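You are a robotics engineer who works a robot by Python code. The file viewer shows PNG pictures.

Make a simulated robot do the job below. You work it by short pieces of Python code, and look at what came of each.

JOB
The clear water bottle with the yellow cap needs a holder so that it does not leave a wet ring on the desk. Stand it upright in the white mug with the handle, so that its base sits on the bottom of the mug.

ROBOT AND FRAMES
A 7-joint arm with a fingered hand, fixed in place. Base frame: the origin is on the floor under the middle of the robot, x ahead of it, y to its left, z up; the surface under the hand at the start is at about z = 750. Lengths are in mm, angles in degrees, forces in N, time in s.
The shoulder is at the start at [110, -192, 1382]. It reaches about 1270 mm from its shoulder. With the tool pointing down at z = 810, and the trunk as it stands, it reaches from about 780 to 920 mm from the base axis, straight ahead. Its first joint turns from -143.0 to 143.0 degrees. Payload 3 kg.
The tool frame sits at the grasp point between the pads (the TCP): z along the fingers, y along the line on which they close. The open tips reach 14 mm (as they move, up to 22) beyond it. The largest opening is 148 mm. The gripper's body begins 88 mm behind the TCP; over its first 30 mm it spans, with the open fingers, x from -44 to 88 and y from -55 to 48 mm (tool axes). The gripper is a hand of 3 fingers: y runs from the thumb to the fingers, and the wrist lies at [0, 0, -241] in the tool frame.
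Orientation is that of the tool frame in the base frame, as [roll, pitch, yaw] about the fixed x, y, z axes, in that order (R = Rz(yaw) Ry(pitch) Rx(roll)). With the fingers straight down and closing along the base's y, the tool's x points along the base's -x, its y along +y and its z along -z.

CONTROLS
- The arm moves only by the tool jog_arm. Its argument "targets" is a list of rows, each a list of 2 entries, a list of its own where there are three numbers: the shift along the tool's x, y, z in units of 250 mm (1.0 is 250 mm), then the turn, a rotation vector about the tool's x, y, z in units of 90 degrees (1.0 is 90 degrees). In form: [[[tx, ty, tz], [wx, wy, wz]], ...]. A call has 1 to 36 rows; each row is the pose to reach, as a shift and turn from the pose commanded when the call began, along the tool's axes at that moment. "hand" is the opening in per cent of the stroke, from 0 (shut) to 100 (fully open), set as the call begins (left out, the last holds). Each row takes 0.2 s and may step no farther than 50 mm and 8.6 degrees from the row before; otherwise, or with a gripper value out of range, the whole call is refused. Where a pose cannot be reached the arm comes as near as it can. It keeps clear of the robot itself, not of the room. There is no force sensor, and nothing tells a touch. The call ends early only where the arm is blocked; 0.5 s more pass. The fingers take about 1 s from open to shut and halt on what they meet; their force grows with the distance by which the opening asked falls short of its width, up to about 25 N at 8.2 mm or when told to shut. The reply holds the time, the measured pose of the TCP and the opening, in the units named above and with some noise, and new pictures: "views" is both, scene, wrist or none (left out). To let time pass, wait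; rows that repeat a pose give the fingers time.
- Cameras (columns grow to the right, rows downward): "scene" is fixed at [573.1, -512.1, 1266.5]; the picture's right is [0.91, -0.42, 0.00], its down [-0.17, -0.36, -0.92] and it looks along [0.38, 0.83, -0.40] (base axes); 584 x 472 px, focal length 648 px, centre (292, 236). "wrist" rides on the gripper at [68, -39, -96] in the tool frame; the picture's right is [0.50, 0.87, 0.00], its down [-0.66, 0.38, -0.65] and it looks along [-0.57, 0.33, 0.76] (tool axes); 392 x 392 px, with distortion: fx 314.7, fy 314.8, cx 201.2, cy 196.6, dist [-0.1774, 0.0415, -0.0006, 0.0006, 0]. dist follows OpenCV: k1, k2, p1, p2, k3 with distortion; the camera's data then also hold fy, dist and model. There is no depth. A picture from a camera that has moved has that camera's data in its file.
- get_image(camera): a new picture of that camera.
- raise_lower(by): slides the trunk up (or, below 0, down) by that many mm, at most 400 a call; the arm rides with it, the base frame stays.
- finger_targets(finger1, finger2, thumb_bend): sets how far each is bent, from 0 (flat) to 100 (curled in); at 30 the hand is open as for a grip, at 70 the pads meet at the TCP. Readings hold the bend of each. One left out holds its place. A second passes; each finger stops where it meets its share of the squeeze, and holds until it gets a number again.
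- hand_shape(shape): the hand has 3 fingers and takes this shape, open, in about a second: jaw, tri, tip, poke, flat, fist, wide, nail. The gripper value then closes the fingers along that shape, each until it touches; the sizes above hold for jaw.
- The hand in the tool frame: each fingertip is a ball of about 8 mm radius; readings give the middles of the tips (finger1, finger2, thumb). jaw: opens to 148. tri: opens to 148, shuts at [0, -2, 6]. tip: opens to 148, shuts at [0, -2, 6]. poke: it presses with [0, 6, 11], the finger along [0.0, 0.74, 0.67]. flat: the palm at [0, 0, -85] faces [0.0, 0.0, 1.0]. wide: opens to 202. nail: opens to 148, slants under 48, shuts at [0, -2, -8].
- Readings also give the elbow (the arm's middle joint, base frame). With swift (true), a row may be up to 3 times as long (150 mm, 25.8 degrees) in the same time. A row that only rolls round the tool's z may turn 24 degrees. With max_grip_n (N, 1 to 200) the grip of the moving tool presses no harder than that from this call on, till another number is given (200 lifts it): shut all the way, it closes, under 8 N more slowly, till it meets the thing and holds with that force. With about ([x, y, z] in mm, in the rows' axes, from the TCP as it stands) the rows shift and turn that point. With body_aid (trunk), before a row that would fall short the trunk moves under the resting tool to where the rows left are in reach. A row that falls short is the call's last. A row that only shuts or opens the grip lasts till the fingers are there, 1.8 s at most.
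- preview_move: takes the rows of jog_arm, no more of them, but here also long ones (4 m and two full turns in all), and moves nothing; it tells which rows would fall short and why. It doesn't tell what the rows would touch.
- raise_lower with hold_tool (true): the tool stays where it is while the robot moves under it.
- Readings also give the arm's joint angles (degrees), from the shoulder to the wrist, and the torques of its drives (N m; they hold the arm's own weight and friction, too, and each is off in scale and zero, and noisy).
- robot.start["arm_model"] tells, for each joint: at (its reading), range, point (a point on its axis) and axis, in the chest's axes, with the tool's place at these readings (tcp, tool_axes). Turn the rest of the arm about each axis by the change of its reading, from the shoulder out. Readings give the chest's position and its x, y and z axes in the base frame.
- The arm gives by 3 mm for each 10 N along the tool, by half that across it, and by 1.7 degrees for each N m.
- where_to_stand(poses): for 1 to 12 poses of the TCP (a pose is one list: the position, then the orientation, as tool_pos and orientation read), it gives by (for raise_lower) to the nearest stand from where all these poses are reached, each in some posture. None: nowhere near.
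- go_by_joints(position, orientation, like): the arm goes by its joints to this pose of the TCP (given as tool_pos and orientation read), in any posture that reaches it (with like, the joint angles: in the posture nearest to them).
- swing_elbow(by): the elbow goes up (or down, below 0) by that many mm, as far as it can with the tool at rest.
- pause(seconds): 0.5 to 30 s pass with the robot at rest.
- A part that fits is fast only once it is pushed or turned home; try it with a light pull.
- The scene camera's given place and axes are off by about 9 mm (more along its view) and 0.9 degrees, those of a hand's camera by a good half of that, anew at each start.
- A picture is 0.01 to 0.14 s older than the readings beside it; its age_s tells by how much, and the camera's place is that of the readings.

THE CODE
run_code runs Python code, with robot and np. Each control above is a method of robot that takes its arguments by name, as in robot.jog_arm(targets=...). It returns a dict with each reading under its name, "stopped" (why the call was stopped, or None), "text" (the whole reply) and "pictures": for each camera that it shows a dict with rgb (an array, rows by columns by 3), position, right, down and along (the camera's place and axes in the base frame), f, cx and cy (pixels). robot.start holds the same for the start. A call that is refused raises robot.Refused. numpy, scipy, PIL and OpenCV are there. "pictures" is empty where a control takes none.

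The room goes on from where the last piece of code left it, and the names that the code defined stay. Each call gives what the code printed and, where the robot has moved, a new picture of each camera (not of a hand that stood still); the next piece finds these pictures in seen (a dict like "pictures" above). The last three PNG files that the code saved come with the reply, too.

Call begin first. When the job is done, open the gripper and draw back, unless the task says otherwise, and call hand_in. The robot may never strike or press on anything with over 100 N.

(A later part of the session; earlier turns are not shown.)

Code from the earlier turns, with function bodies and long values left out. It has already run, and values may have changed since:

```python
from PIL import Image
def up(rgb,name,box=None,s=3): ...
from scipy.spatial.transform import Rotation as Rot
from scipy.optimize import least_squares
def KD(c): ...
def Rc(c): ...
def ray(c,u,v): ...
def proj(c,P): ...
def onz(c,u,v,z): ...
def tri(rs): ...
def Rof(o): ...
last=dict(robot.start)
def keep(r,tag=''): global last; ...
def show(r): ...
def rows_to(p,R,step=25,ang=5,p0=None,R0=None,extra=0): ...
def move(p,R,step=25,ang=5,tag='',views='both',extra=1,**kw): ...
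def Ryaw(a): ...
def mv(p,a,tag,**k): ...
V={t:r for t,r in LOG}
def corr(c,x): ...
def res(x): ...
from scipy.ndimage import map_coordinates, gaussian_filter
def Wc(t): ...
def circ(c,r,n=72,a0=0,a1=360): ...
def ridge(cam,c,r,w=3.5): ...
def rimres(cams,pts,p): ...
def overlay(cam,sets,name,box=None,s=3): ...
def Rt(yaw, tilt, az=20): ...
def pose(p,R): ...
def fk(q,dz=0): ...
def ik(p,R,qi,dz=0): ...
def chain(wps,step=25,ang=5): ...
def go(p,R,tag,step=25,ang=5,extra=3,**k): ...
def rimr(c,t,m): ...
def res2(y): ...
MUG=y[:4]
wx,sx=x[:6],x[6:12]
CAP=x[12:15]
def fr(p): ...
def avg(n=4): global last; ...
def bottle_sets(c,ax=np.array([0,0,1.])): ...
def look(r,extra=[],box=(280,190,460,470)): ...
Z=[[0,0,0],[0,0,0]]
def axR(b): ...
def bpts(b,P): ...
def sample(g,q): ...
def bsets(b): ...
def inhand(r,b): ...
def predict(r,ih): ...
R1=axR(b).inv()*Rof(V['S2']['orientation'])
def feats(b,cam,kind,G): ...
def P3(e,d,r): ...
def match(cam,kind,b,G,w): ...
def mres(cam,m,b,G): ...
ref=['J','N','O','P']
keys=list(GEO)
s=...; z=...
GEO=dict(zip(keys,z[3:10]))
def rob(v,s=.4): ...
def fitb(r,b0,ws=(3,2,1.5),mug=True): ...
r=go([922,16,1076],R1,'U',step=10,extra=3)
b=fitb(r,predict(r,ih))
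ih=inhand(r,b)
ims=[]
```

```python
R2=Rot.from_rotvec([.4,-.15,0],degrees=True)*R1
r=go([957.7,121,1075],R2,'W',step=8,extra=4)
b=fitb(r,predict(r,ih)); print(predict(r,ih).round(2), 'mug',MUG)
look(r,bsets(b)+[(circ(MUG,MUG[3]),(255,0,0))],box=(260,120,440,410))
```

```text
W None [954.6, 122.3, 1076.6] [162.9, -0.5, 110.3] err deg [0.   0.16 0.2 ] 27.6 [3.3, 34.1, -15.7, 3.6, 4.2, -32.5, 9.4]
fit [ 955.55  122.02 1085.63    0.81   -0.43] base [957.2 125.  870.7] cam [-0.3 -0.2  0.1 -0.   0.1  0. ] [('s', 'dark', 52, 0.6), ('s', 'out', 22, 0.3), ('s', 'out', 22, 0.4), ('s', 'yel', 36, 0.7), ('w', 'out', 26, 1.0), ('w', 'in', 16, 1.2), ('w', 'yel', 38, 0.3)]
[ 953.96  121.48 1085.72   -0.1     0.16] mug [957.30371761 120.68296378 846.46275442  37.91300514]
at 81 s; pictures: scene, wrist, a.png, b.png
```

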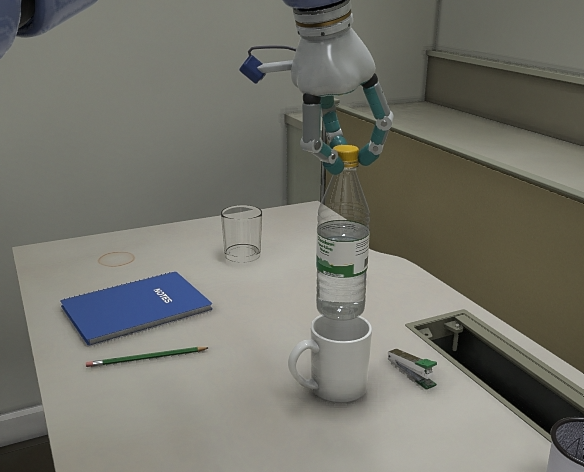

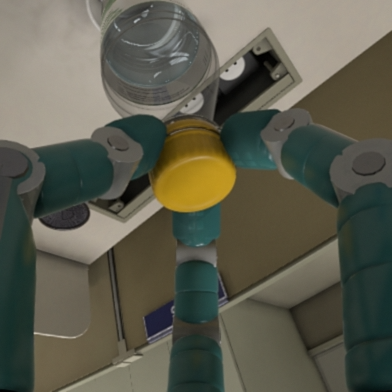

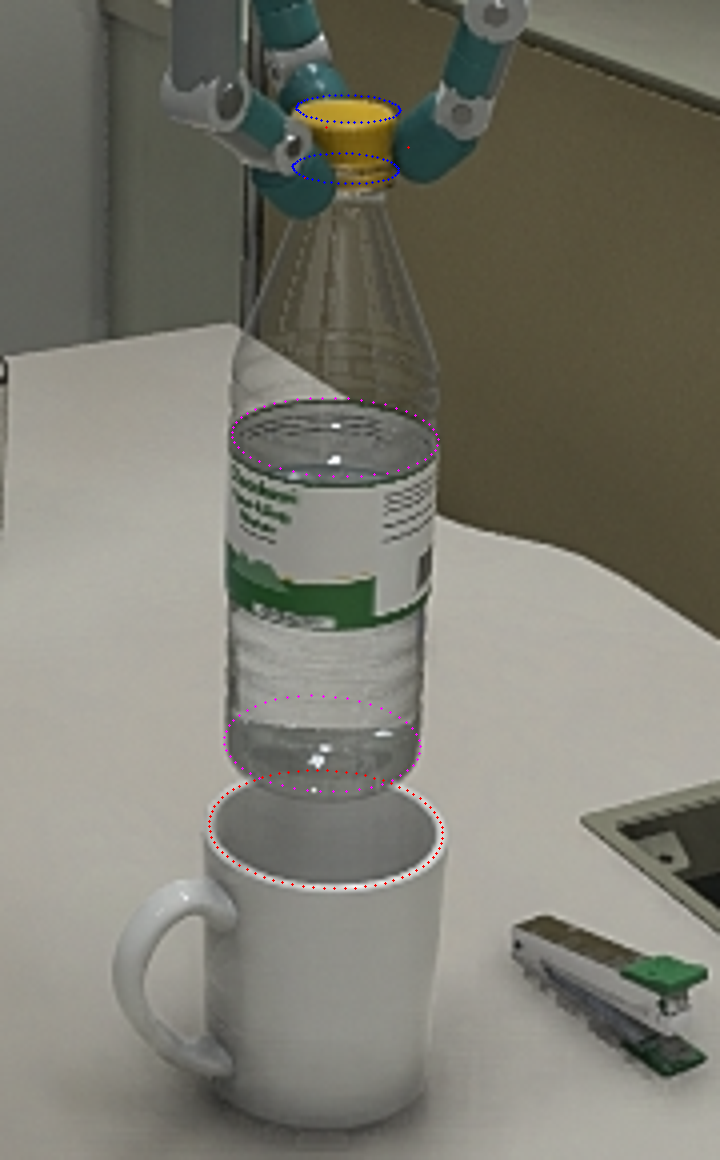

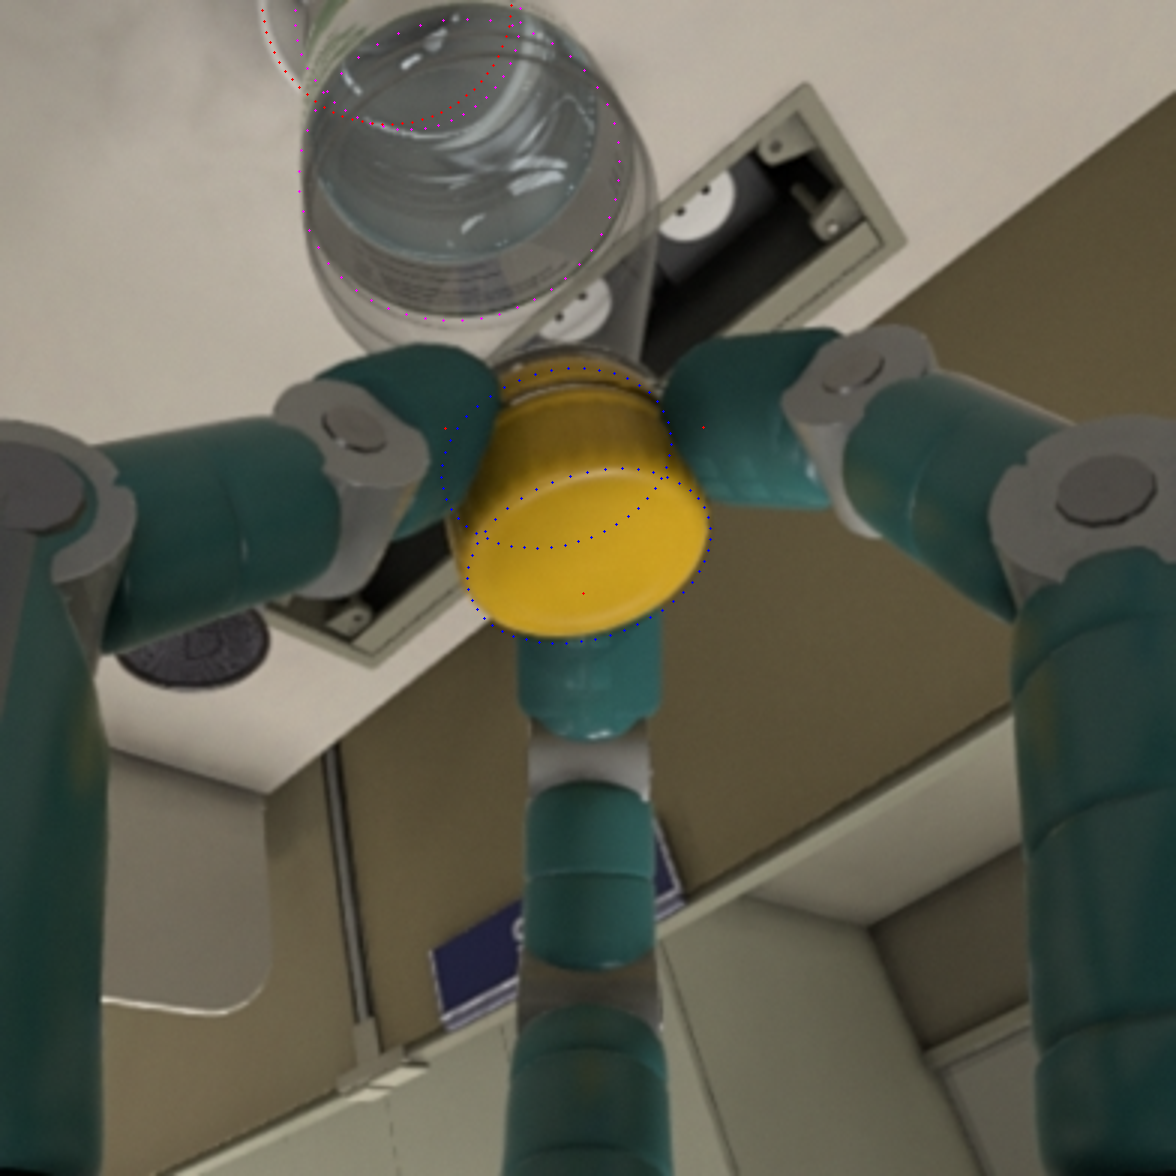

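```python
def rel(d,w=(0,0,0),tag='',step=4,extra=4,**k):
    # shift d and turn w in base axes, from the commanded pose
    R0=Rof(last['orientation']);dt=R0.inv().apply(d);wt=R0.inv().apply(w)
    n=int(max(1,np.ceil(np.linalg.norm(d)/step),np.ceil(np.linalg.norm(w)/.5)))
    rows=[[list(map(float,dt*i/n/250)),list(map(float,wt*i/n/90))] for i in range(1,n+1)]
    r=keep(robot.jog_arm(targets=rows+[rows[-1]]*extra,views='both',**k),tag);V[tag]=r
    print(tag,r['stopped'],r['tool_pos'],r['orientation'],r['gripper_width'],r['joint torques']);return r
ih=inhand(r,b)
r=rel([1,-1,-12],tag='X',extra=8)
b=fitb(r,predict(r,ih))
r=rel([0,0,0],tag='X2',extra=2)
b=fitb(r,b)
look(r,bsets(b)+[(circ(MUG,MUG[3]),(255,0,0))],box=(260,120,440,410))
overlay(corr(r['pictures']['scene'],sx),[],'c.png',(295,280,385,360),10);
```

```text
X None [957.6, 121.0, 1064.9] [162.9, -0.5, 110.3] 27.6 [-1.17, 29.07, -0.13, 10.47, 0.18, 1.65, -0.08]
fit [ 954.79  121.38 1072.45    1.35   -1.68] base [961.1 126.4 857.6] cam [ 0.1  0.3  0.1  0.1 -0.   0. ] [('s', 'dark', 60, 0.3), ('s', 'out', 22, 0.2), ('s', 'out', 22, 0.2), ('s', 'yel', 21, 1.2), ('w', 'out', 33, 1.1), ('w', 'in', 15, 0.3), ('w', 'yel', 38, 0.2)]
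X2 None [957.6, 121.0, 1064.9] [162.9, -0.5, 110.3] 27.6 [-0.94, 28.37, -0.1, 9.76, 0.15, 1.62, -0.03]
fit [ 954.7   121.42 1072.49    1.17   -1.75] base [961.3 125.8 857.6] cam [ 0.1  0.3  0.1  0.1 -0.   0. ] [('s', 'dark', 60, 0.3), ('s', 'out', 22, 0.3), ('s', 'out', 22, 0.4), ('s', 'yel', 20, 1.2), ('w', 'out', 33, 1.1), ('w', 'in', 16, 0.3), ('w', 'yel', 38, 0.2)]
at 84 s; pictures: scene, wrist, a.png, b.png, c.png
```

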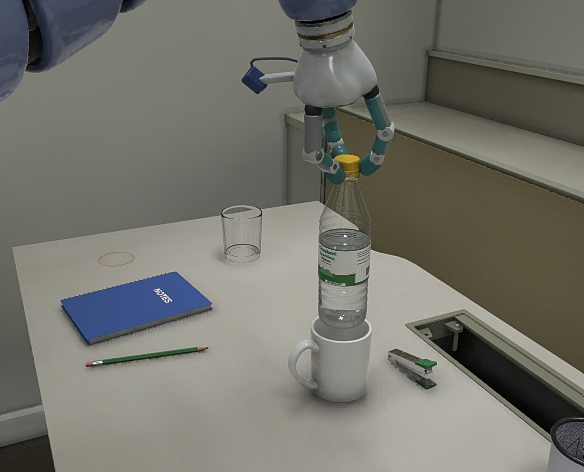

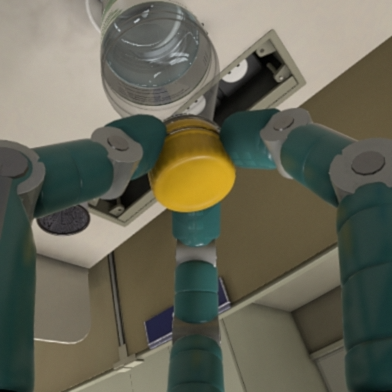

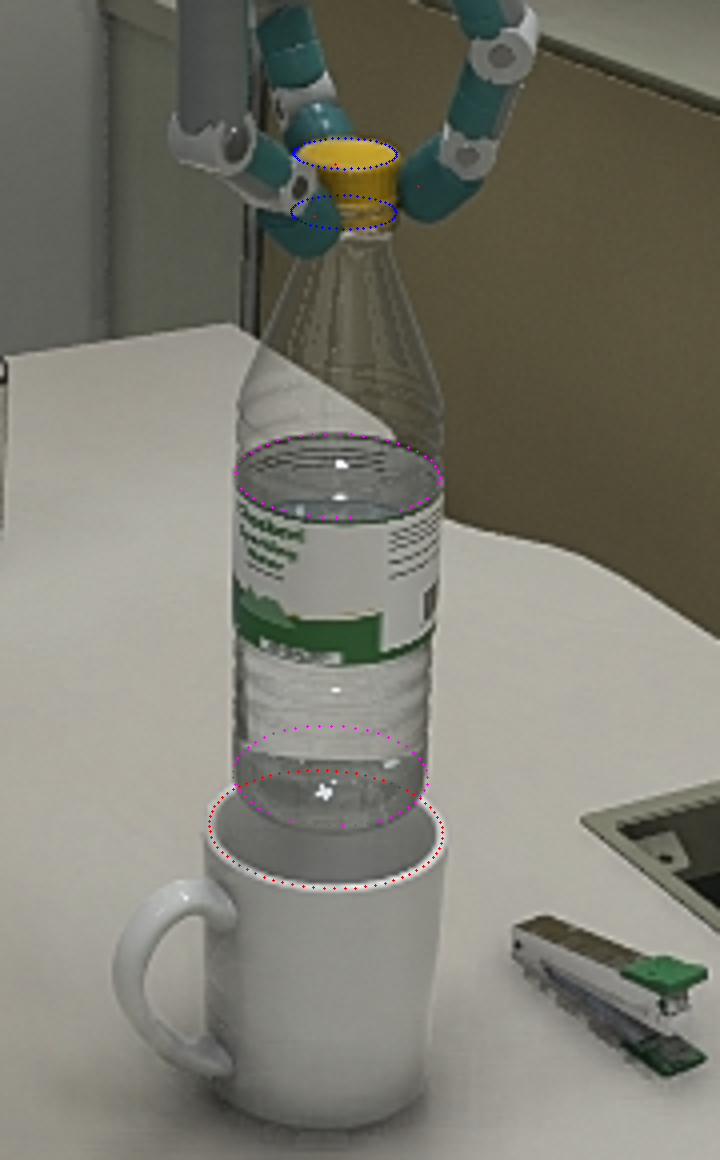

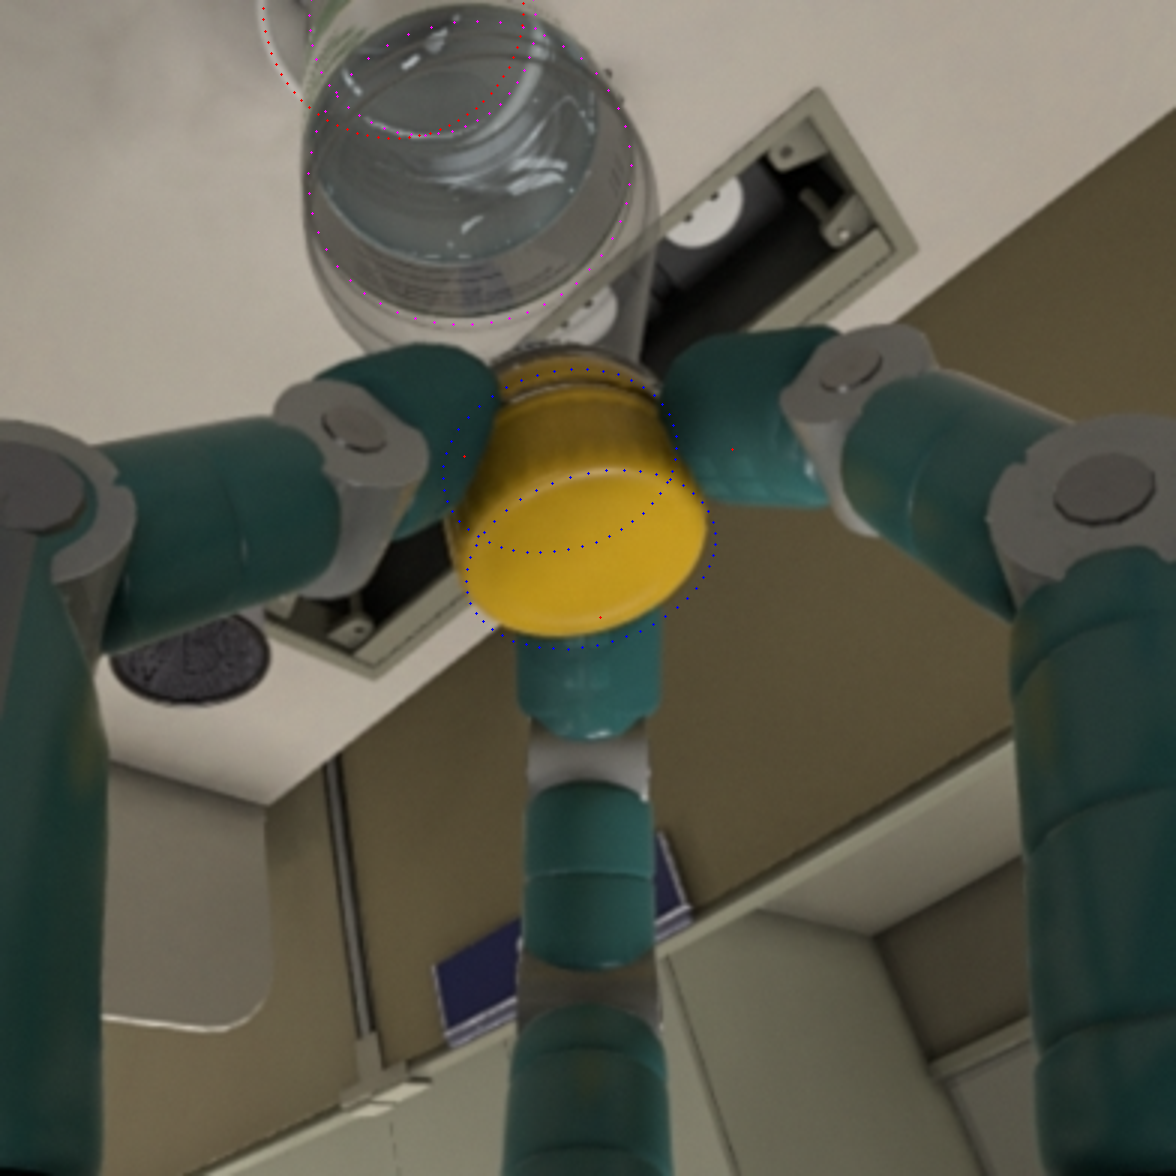

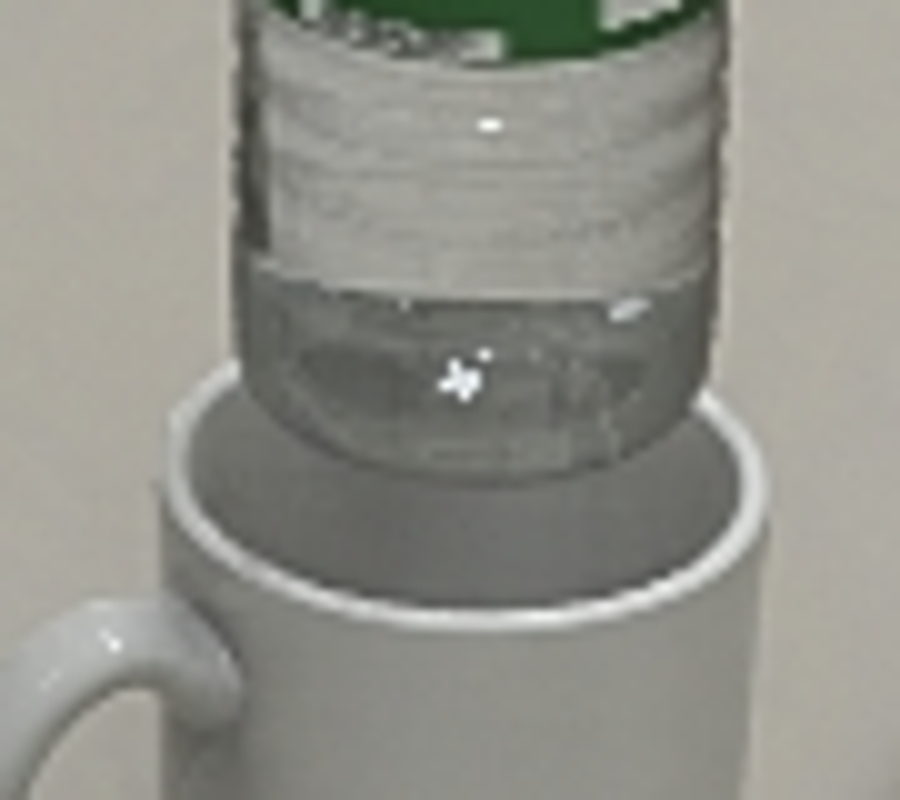

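```python
ih=inhand(r,b)
r=rel([2.2,-.7,0],[-1.1,1.6,0],tag='Y',extra=8)
b=fitb(r,predict(r,ih)); print(predict(r,ih).round(2))
look(r,bsets(b)+[(circ(MUG,MUG[3]),(255,0,0))],box=(260,120,440,410))
```

```text
Y None [959.3, 119.4, 1064.7] [164.5, 0.4, 110.3] 27.6 [-1.16, 29.52, -0.51, 10.14, 0.23, 1.52, -0.07]
fit [ 958.39  119.39 1072.83    0.13    0.15] base [957.8 119.9 857.8] cam [-0.2  0.1  0.2  0.1  0.   0. ] [('s', 'dark', 60, 0.4), ('s', 'out', 22, 0.3), ('s', 'out', 22, 0.4), ('s', 'yel', 35, 1.0), ('w', 'out', 33, 0.8), ('w', 'in', 17, 0.5), ('w', 'yel', 38, 0.4)]
[ 956.56  120.   1072.34   -0.23   -0.56]
at 87 s; pictures: scene, wrist, a.png, b.png
```

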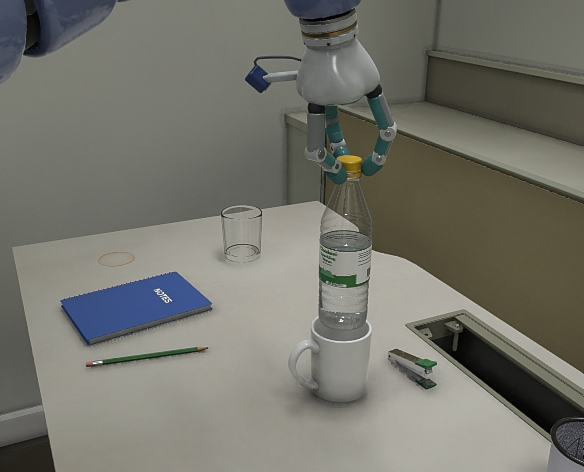

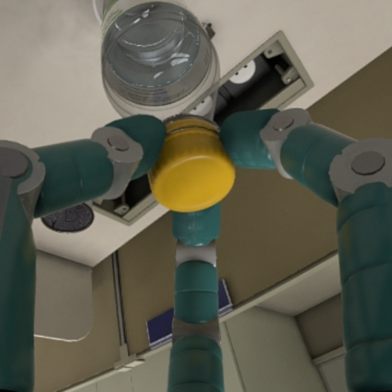

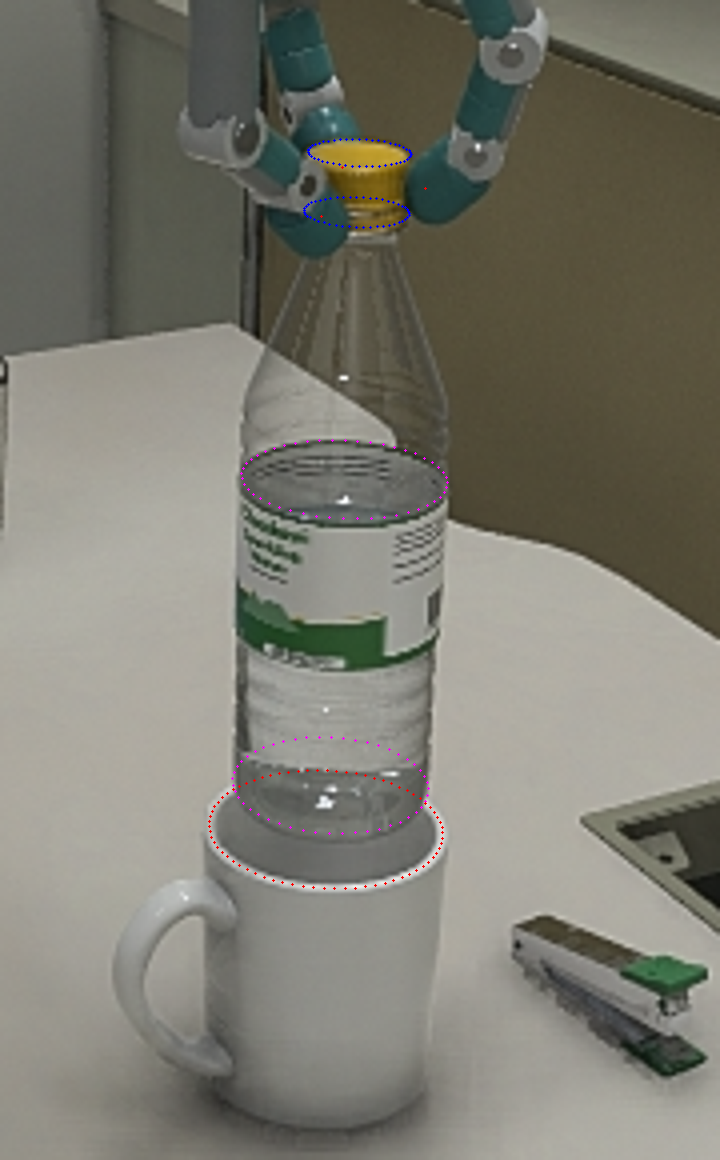

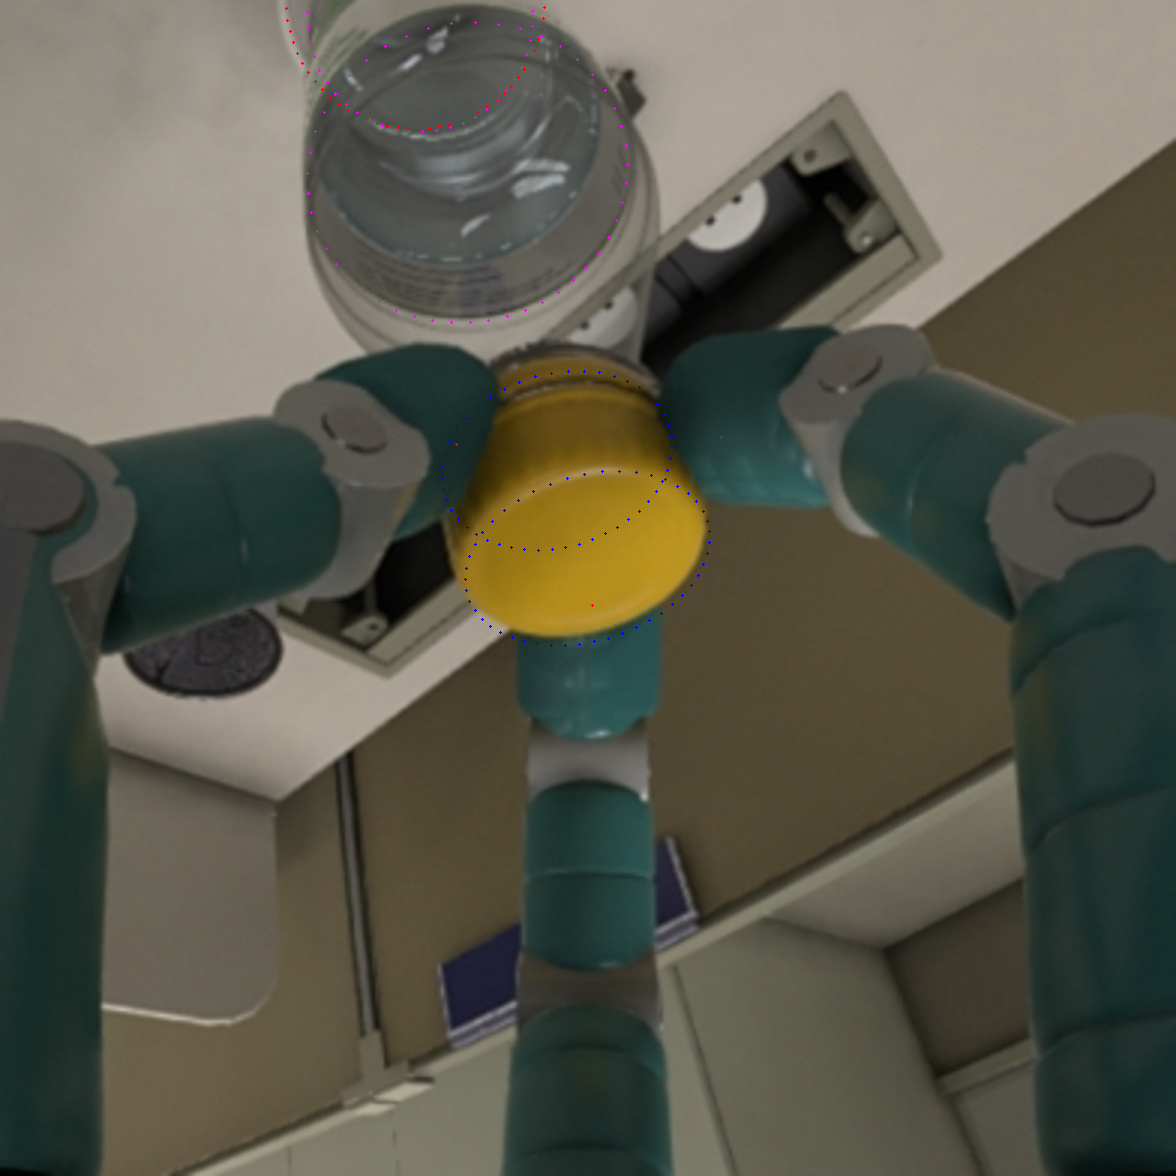

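```python
def mugfit(r):
    c=corr(r['pictures']['scene'],sx);ps=ridge(c,MUG[:3],MUG[3],w=3)
    ps=np.array([p for p in ps if p[1]>327 ])
    s=least_squares(lambda p:rimres([c],[ps],np.r_[p,MUG[2:]]),MUG[:2],loss='cauchy',f_scale=.5);print('mug xy',s.x.round(1),len(ps))
mugfit(r)
ih=inhand(r,b)
r=rel([-.5,.7,-26],tag='Z1',step=3,extra=4)
b=fitb(r,predict(r,ih)); print(predict(r,ih).round(2)); mugfit(r)
look(r,bsets(b)+[(circ(MUG,MUG[3]),(255,0,0))],box=(260,120,440,410))
```

```text
mug xy [957.2 120.6] 35
Z1 None [959.3, 120.8, 1038.2] [164.5, 0.4, 110.3] 27.5 [-1.22, 29.71, -0.89, 9.73, 0.2, 1.48, -0.08]
fit [ 959.21  120.11 1046.92    0.4     0.46] base [957.5 121.6 831.9] cam [-0.5 -0.5 -0.  -0.1  0.1  0. ] [('s', 'dark', 61, 0.7), ('s', 'out', 17, 0.4), ('s', 'out', 17, 0.4), ('s', 'yel', 34, 0.8), ('w', 'out', 31, 0.5), ('w', 'in', 16, 0.5), ('w', 'yel', 38, 0.5)]
[ 958.39  120.79 1046.33    0.13    0.15]
mug xy [957.2 120.6] 35
at 90 s; pictures: scene, wrist, a.png, b.png
```

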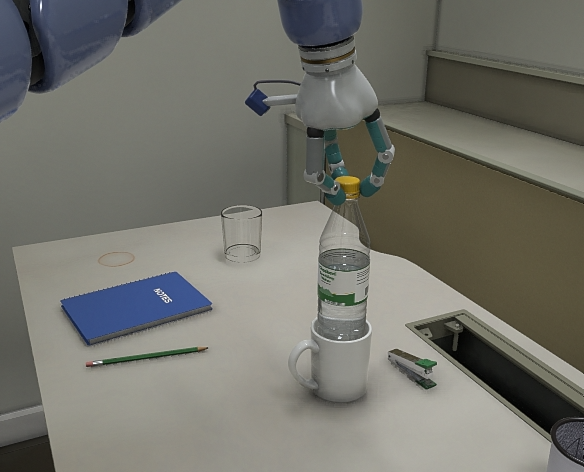

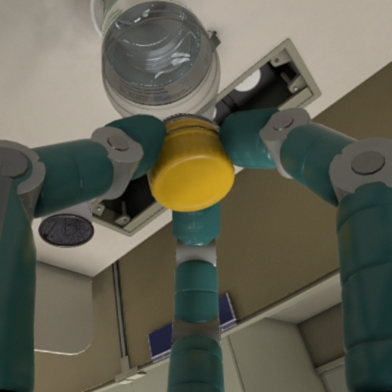

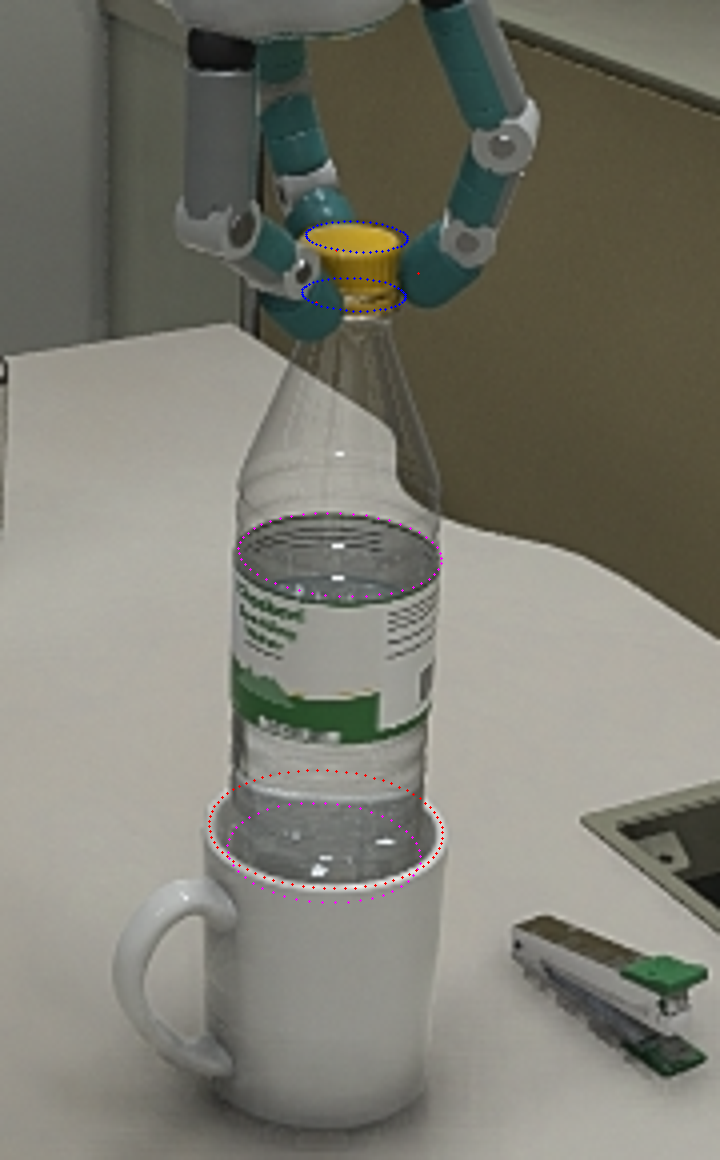

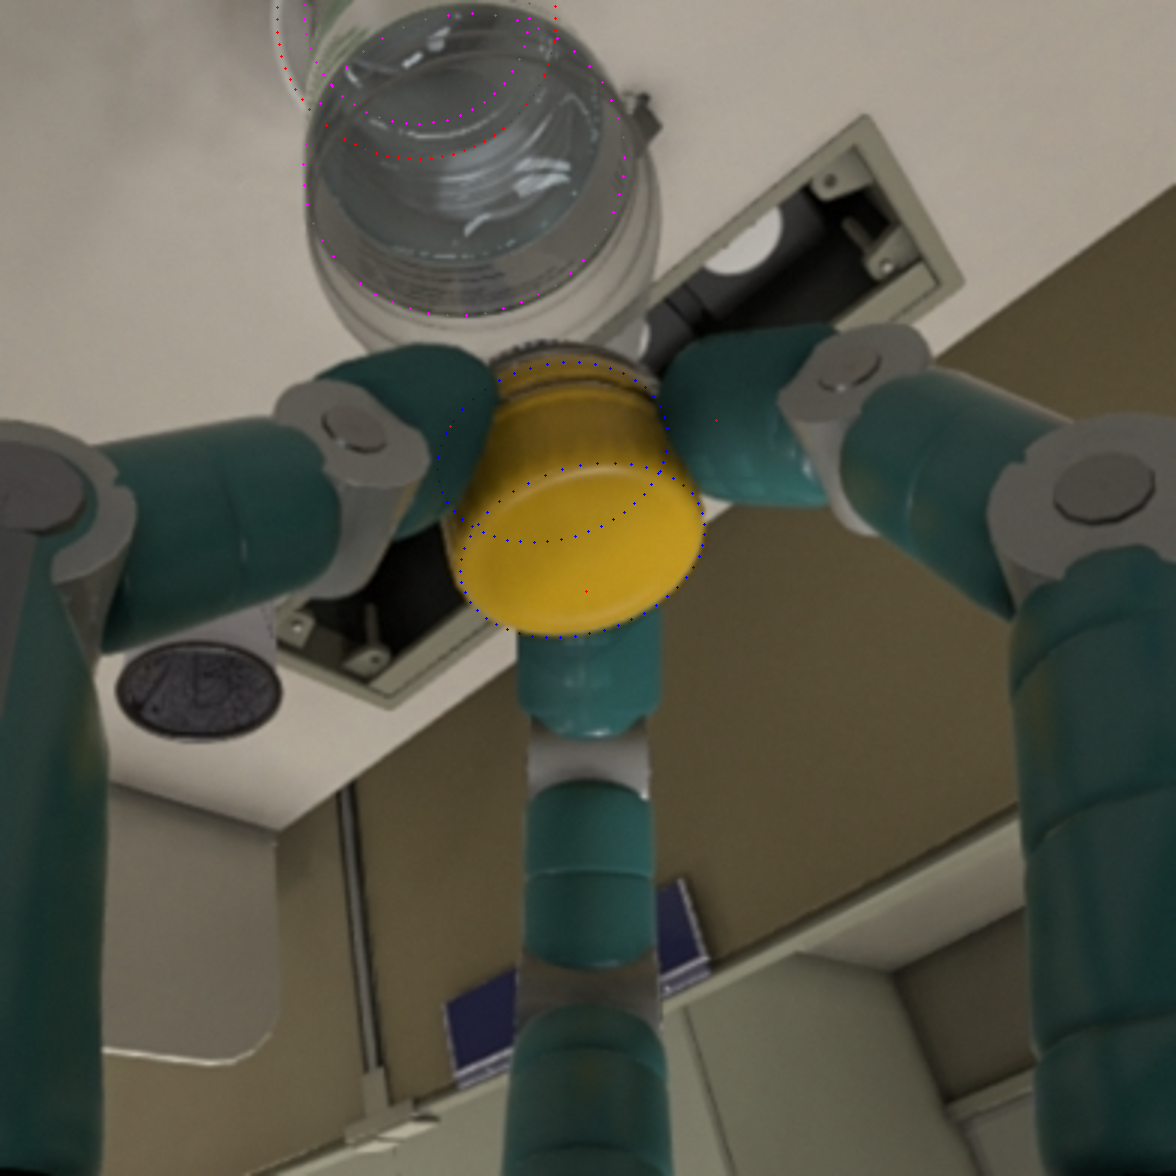

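```python
for i,d in enumerate([[-.7,0,-30],[0,0,-28]]):
    ih=inhand(r,b)
    r=rel(d,tag='Z2%d'%i,step=4,extra=3)
    b=fitb(r,predict(r,ih)); mugfit(r)
    if r['stopped'] or r['joint torques'][3]<7: break
look(r,bsets(b)+[(circ(MUG,MUG[3]),(255,0,0))],box=(260,160,440,410))
```

```text
Z20 None [958.2, 121.3, 1009.2] [164.5, 0.4, 110.3] 28.0 [-1.24, 29.47, -1.28, 9.91, 0.25, 1.48, -0.07]
fit [ 957.55  120.85 1016.48    0.65    0.63] base [955.2 123.3 801.5] cam [-0.2  0.  -0.   0.   0.   0. ] [('s', 'dark', 62, 0.3), ('s', 'out', 11, 0.2), ('s', 'out', 14, 0.8), ('s', 'yel', 30, 1.2), ('w', 'out', 24, 0.6), ('w', 'in', 14, 0.6), ('w', 'yel', 38, 0.4)]
mug xy [957.  120.4] 35
Z21 None [959.0, 121.1, 981.0] [164.5, 0.4, 110.3] 27.3 [-1.4, 29.77, -1.82, 10.3, 0.21, 1.63, -0.11]
fit [957.61 120.11 988.51   0.76   0.32] base [956.4 123.  773.5] cam [-0.1  0.   0.1  0.   0.   0. ] [('s', 'dark', 62, 0.3), ('s', 'out', 3, 1.0), ('s', 'yel', 26, 1.1), ('w', 'out', 26, 0.5), ('w', 'in', 16, 0.5), ('w', 'yel', 38, 0.4)]
mug xy [957.2 120.3] 35
at 95 s; pictures: scene, wrist, a.png, b.png
```

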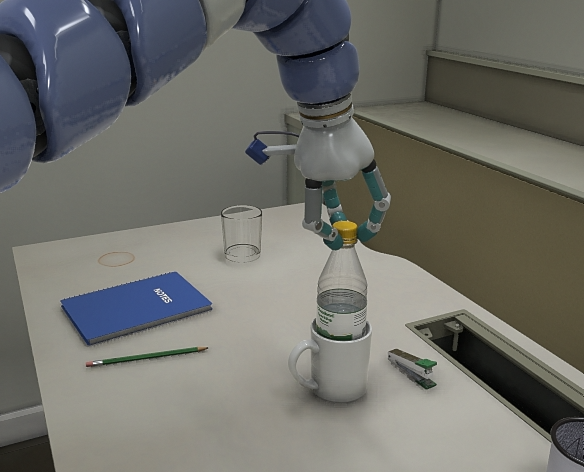

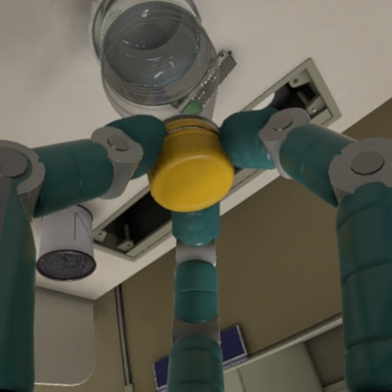

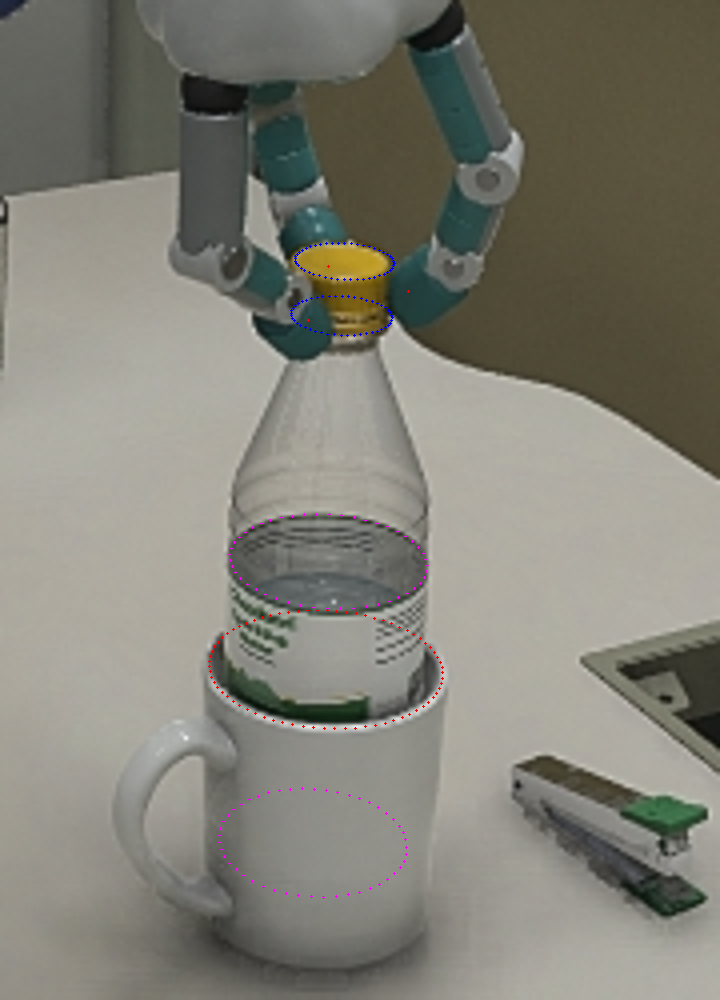

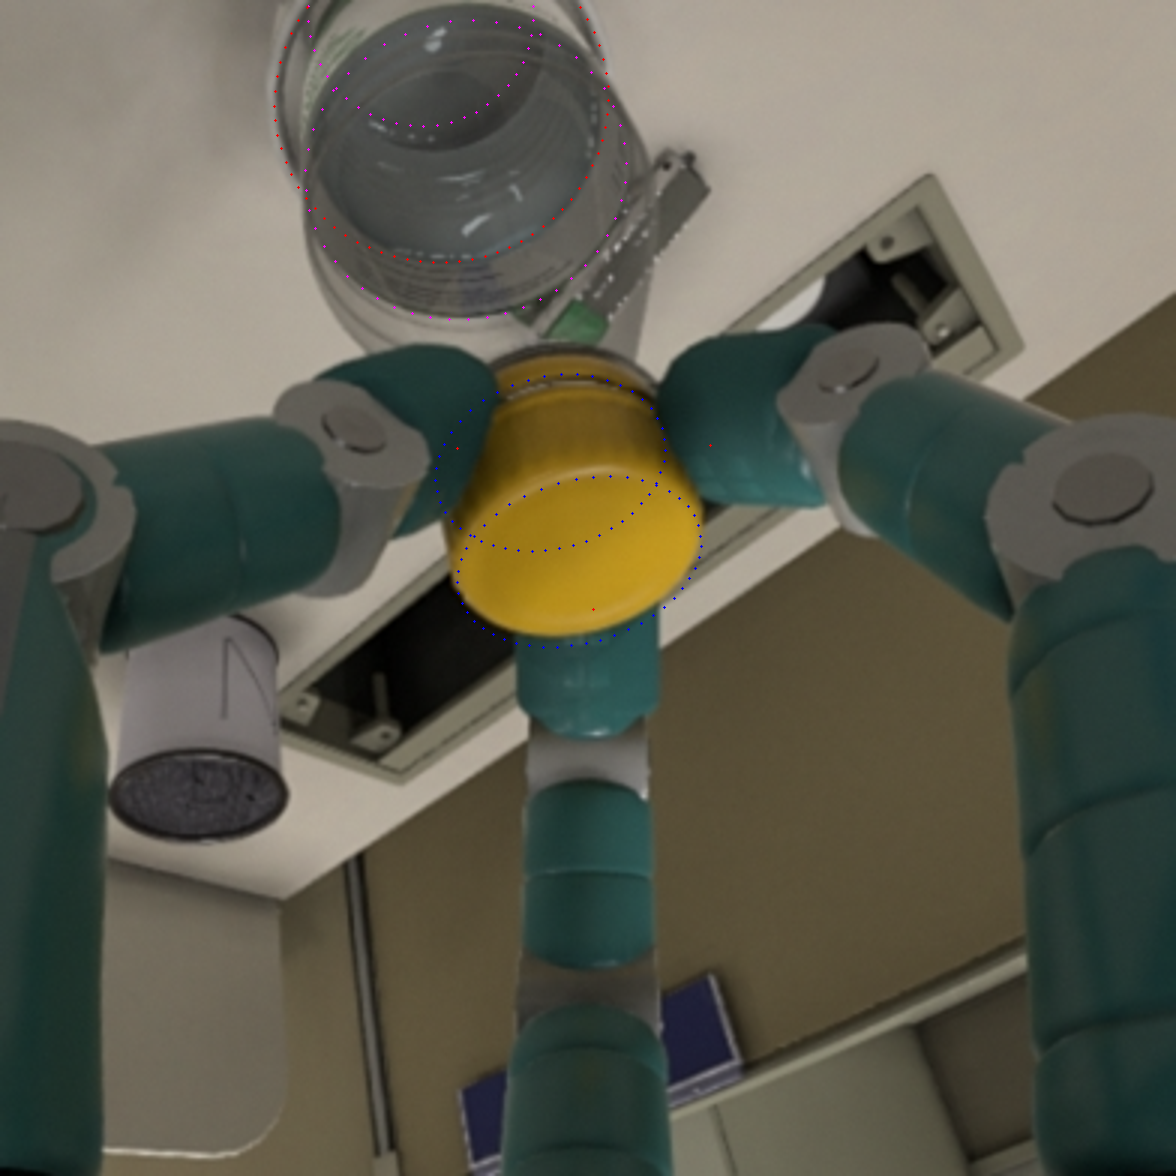

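```python
r=rel([0,-.3,-7],[-.3,-.1,0],tag='d0',step=2,extra=2)
tot=7
for i in range(12):
    if r['stopped'] or r['joint torques'][3]<6.8: break
    r=rel([0,0,-1.5],tag='d%d'%(i+1),step=1.5,extra=2); tot+=1.5
print('lowered',tot)
b=fitb(r,b+np.r_[0,0,-tot+1,0,0]); mugfit(r)
look(r,bsets(b)+[(circ(MUG,MUG[3]),(255,0,0))],box=(260,160,440,410))
```

```text
d0 None [959.9, 121.3, 972.9] [164.5, 0.4, 110.3] 27.3 [-1.22, 29.99, -2.02, 10.11, 0.24, 1.57, -0.06]
d1 None [958.5, 122.4, 972.1] [164.5, 0.4, 110.3] 27.3 [-1.29, 29.68, -2.26, 10.2, 0.15, 1.66, -0.07]
d2 None [959.2, 120.5, 970.4] [164.5, 0.4, 110.3] 27.2 [-1.31, 30.77, -2.08, 10.53, 0.26, 1.67, -0.06]
d3 None [959.7, 122.3, 969.2] [164.5, 0.4, 110.3] 27.9 [-1.49, 29.89, -1.71, 9.66, 0.15, 1.65, -0.1]
d4 None [958.8, 121.5, 967.6] [164.5, 0.4, 110.3] 27.9 [-1.4, 29.33, -2.2, 9.8, 0.24, 1.54, -0.05]
d5 None [958.1, 120.8, 965.8] [164.5, 0.4, 110.3] 27.9 [-1.12, 27.9, -1.96, 8.43, 0.18, 1.21, -0.07]
d6 None [957.8, 121.1, 965.3] [164.5, 0.4, 110.3] 27.9 [-1.34, 18.19, -1.48, 1.48, 0.22, -0.36, -0.06]
lowered 16.0
fit [955.16 120.09 974.8    0.73  -0.32] base [956.4 122.8 759.8] cam [-0.4 -0.3  0.2 -0.   0.1  0. ] [('s', 'dark', 61, 0.3), ('s', 'out', 1, 0.9), ('s', 'yel', 37, 0.7), ('w', 'out', 28, 0.9), ('w', 'in', 17, 0.5), ('w', 'yel', 37, 0.7)]
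mug xy [956.9 120.1] 35
at 105 s; pictures: scene, wrist, a.png, b.png
```

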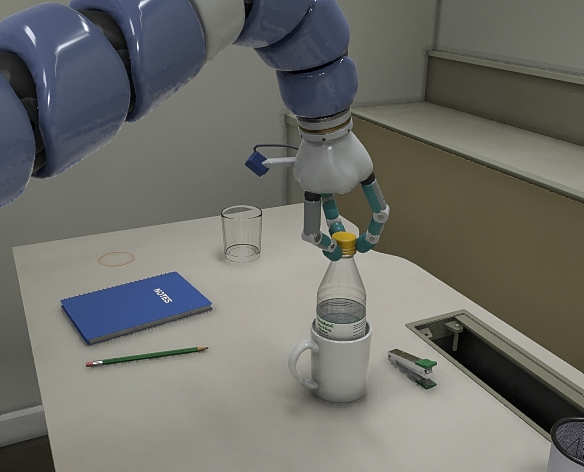

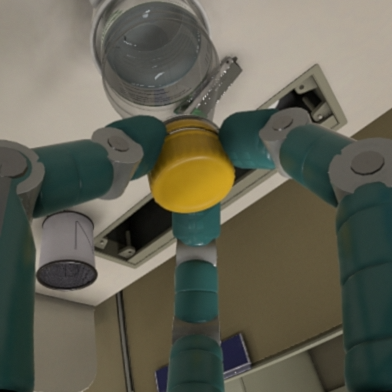

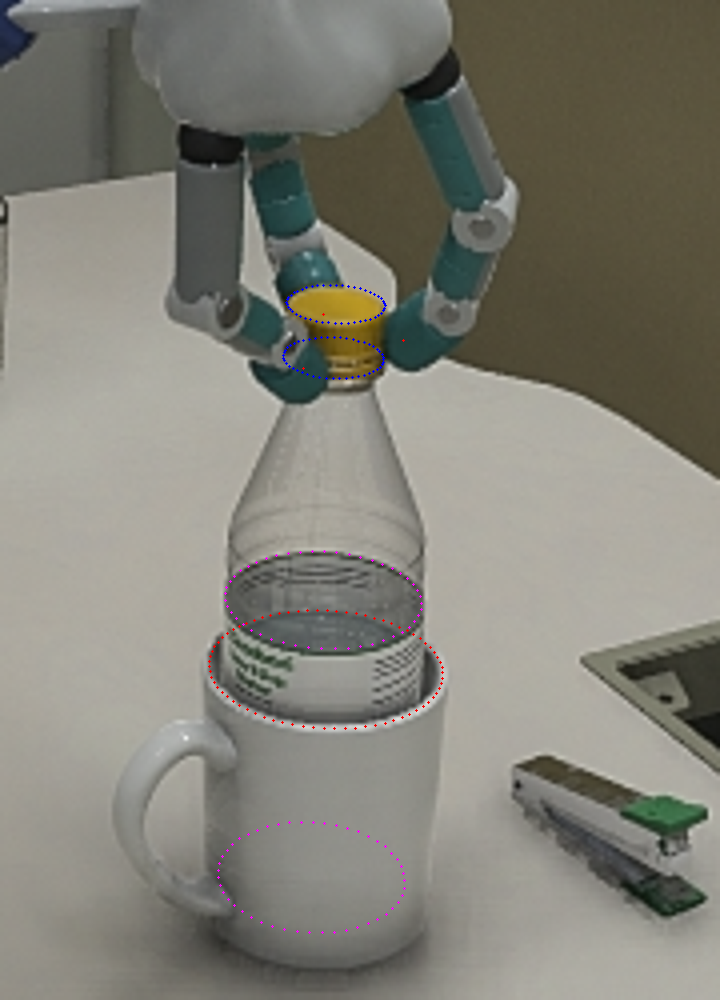

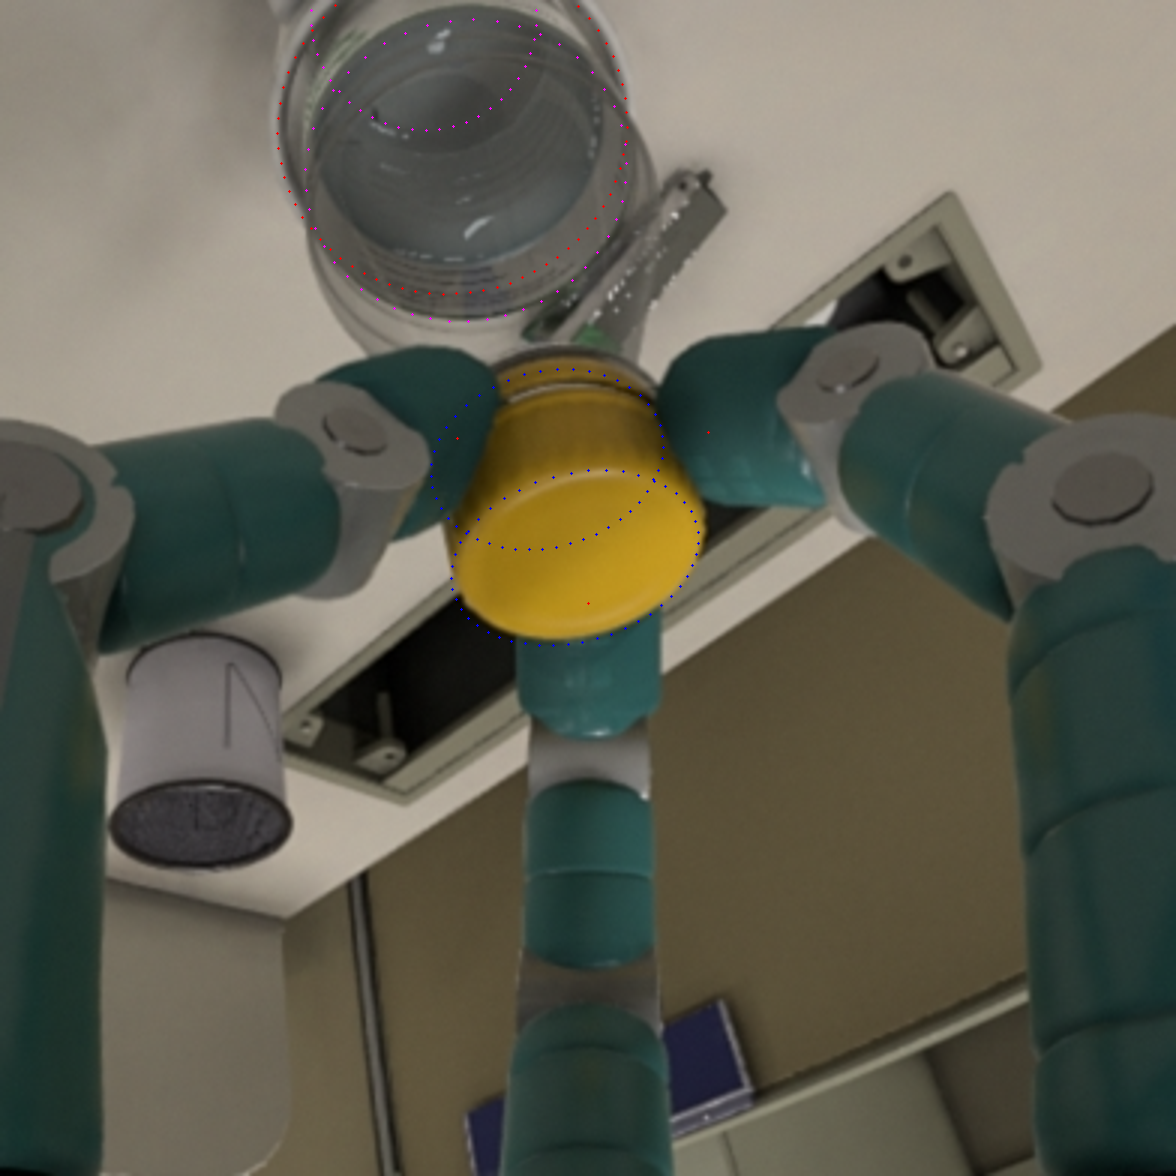

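```python
r=keep(robot.jog_arm(targets=[Z]*4,hand=24,views='none'));print(r['gripper_width'],r['joint torques'])
r=keep(robot.jog_arm(targets=[Z]*5,hand=45,views='both'),'open');V['open']=r;print(r['gripper_width'],r['joint torques'],r['tool_pos'])
b=fitb(r,b); mugfit(r)
look(r,bsets(b)+[(circ(MUG,MUG[3]),(255,0,0))],box=(260,160,440,410))
```

```text
33.9 [-1.05, 22.56, -1.86, 4.55, 0.14, 0.18, -0.1]
66.3 [-1.21, 23.1, -2.21, 5.02, 0.23, 0.41, -0.13] [957.8, 120.9, 964.3]
fit [956.6  121.74 974.56   0.21   0.05] base [956.4 122.5 759.6] cam [-0.3 -0.2  0.2  0.   0.1  0. ] [('s', 'dark', 62, 0.3), ('s', 'yel', 33, 0.2), ('w', 'out', 28, 0.8), ('w', 'in', 17, 0.6), ('w', 'yel', 35, 0.7)]
mug xy [957.  120.3] 35
at 108 s; pictures: scene, wrist, a.png, b.png
```

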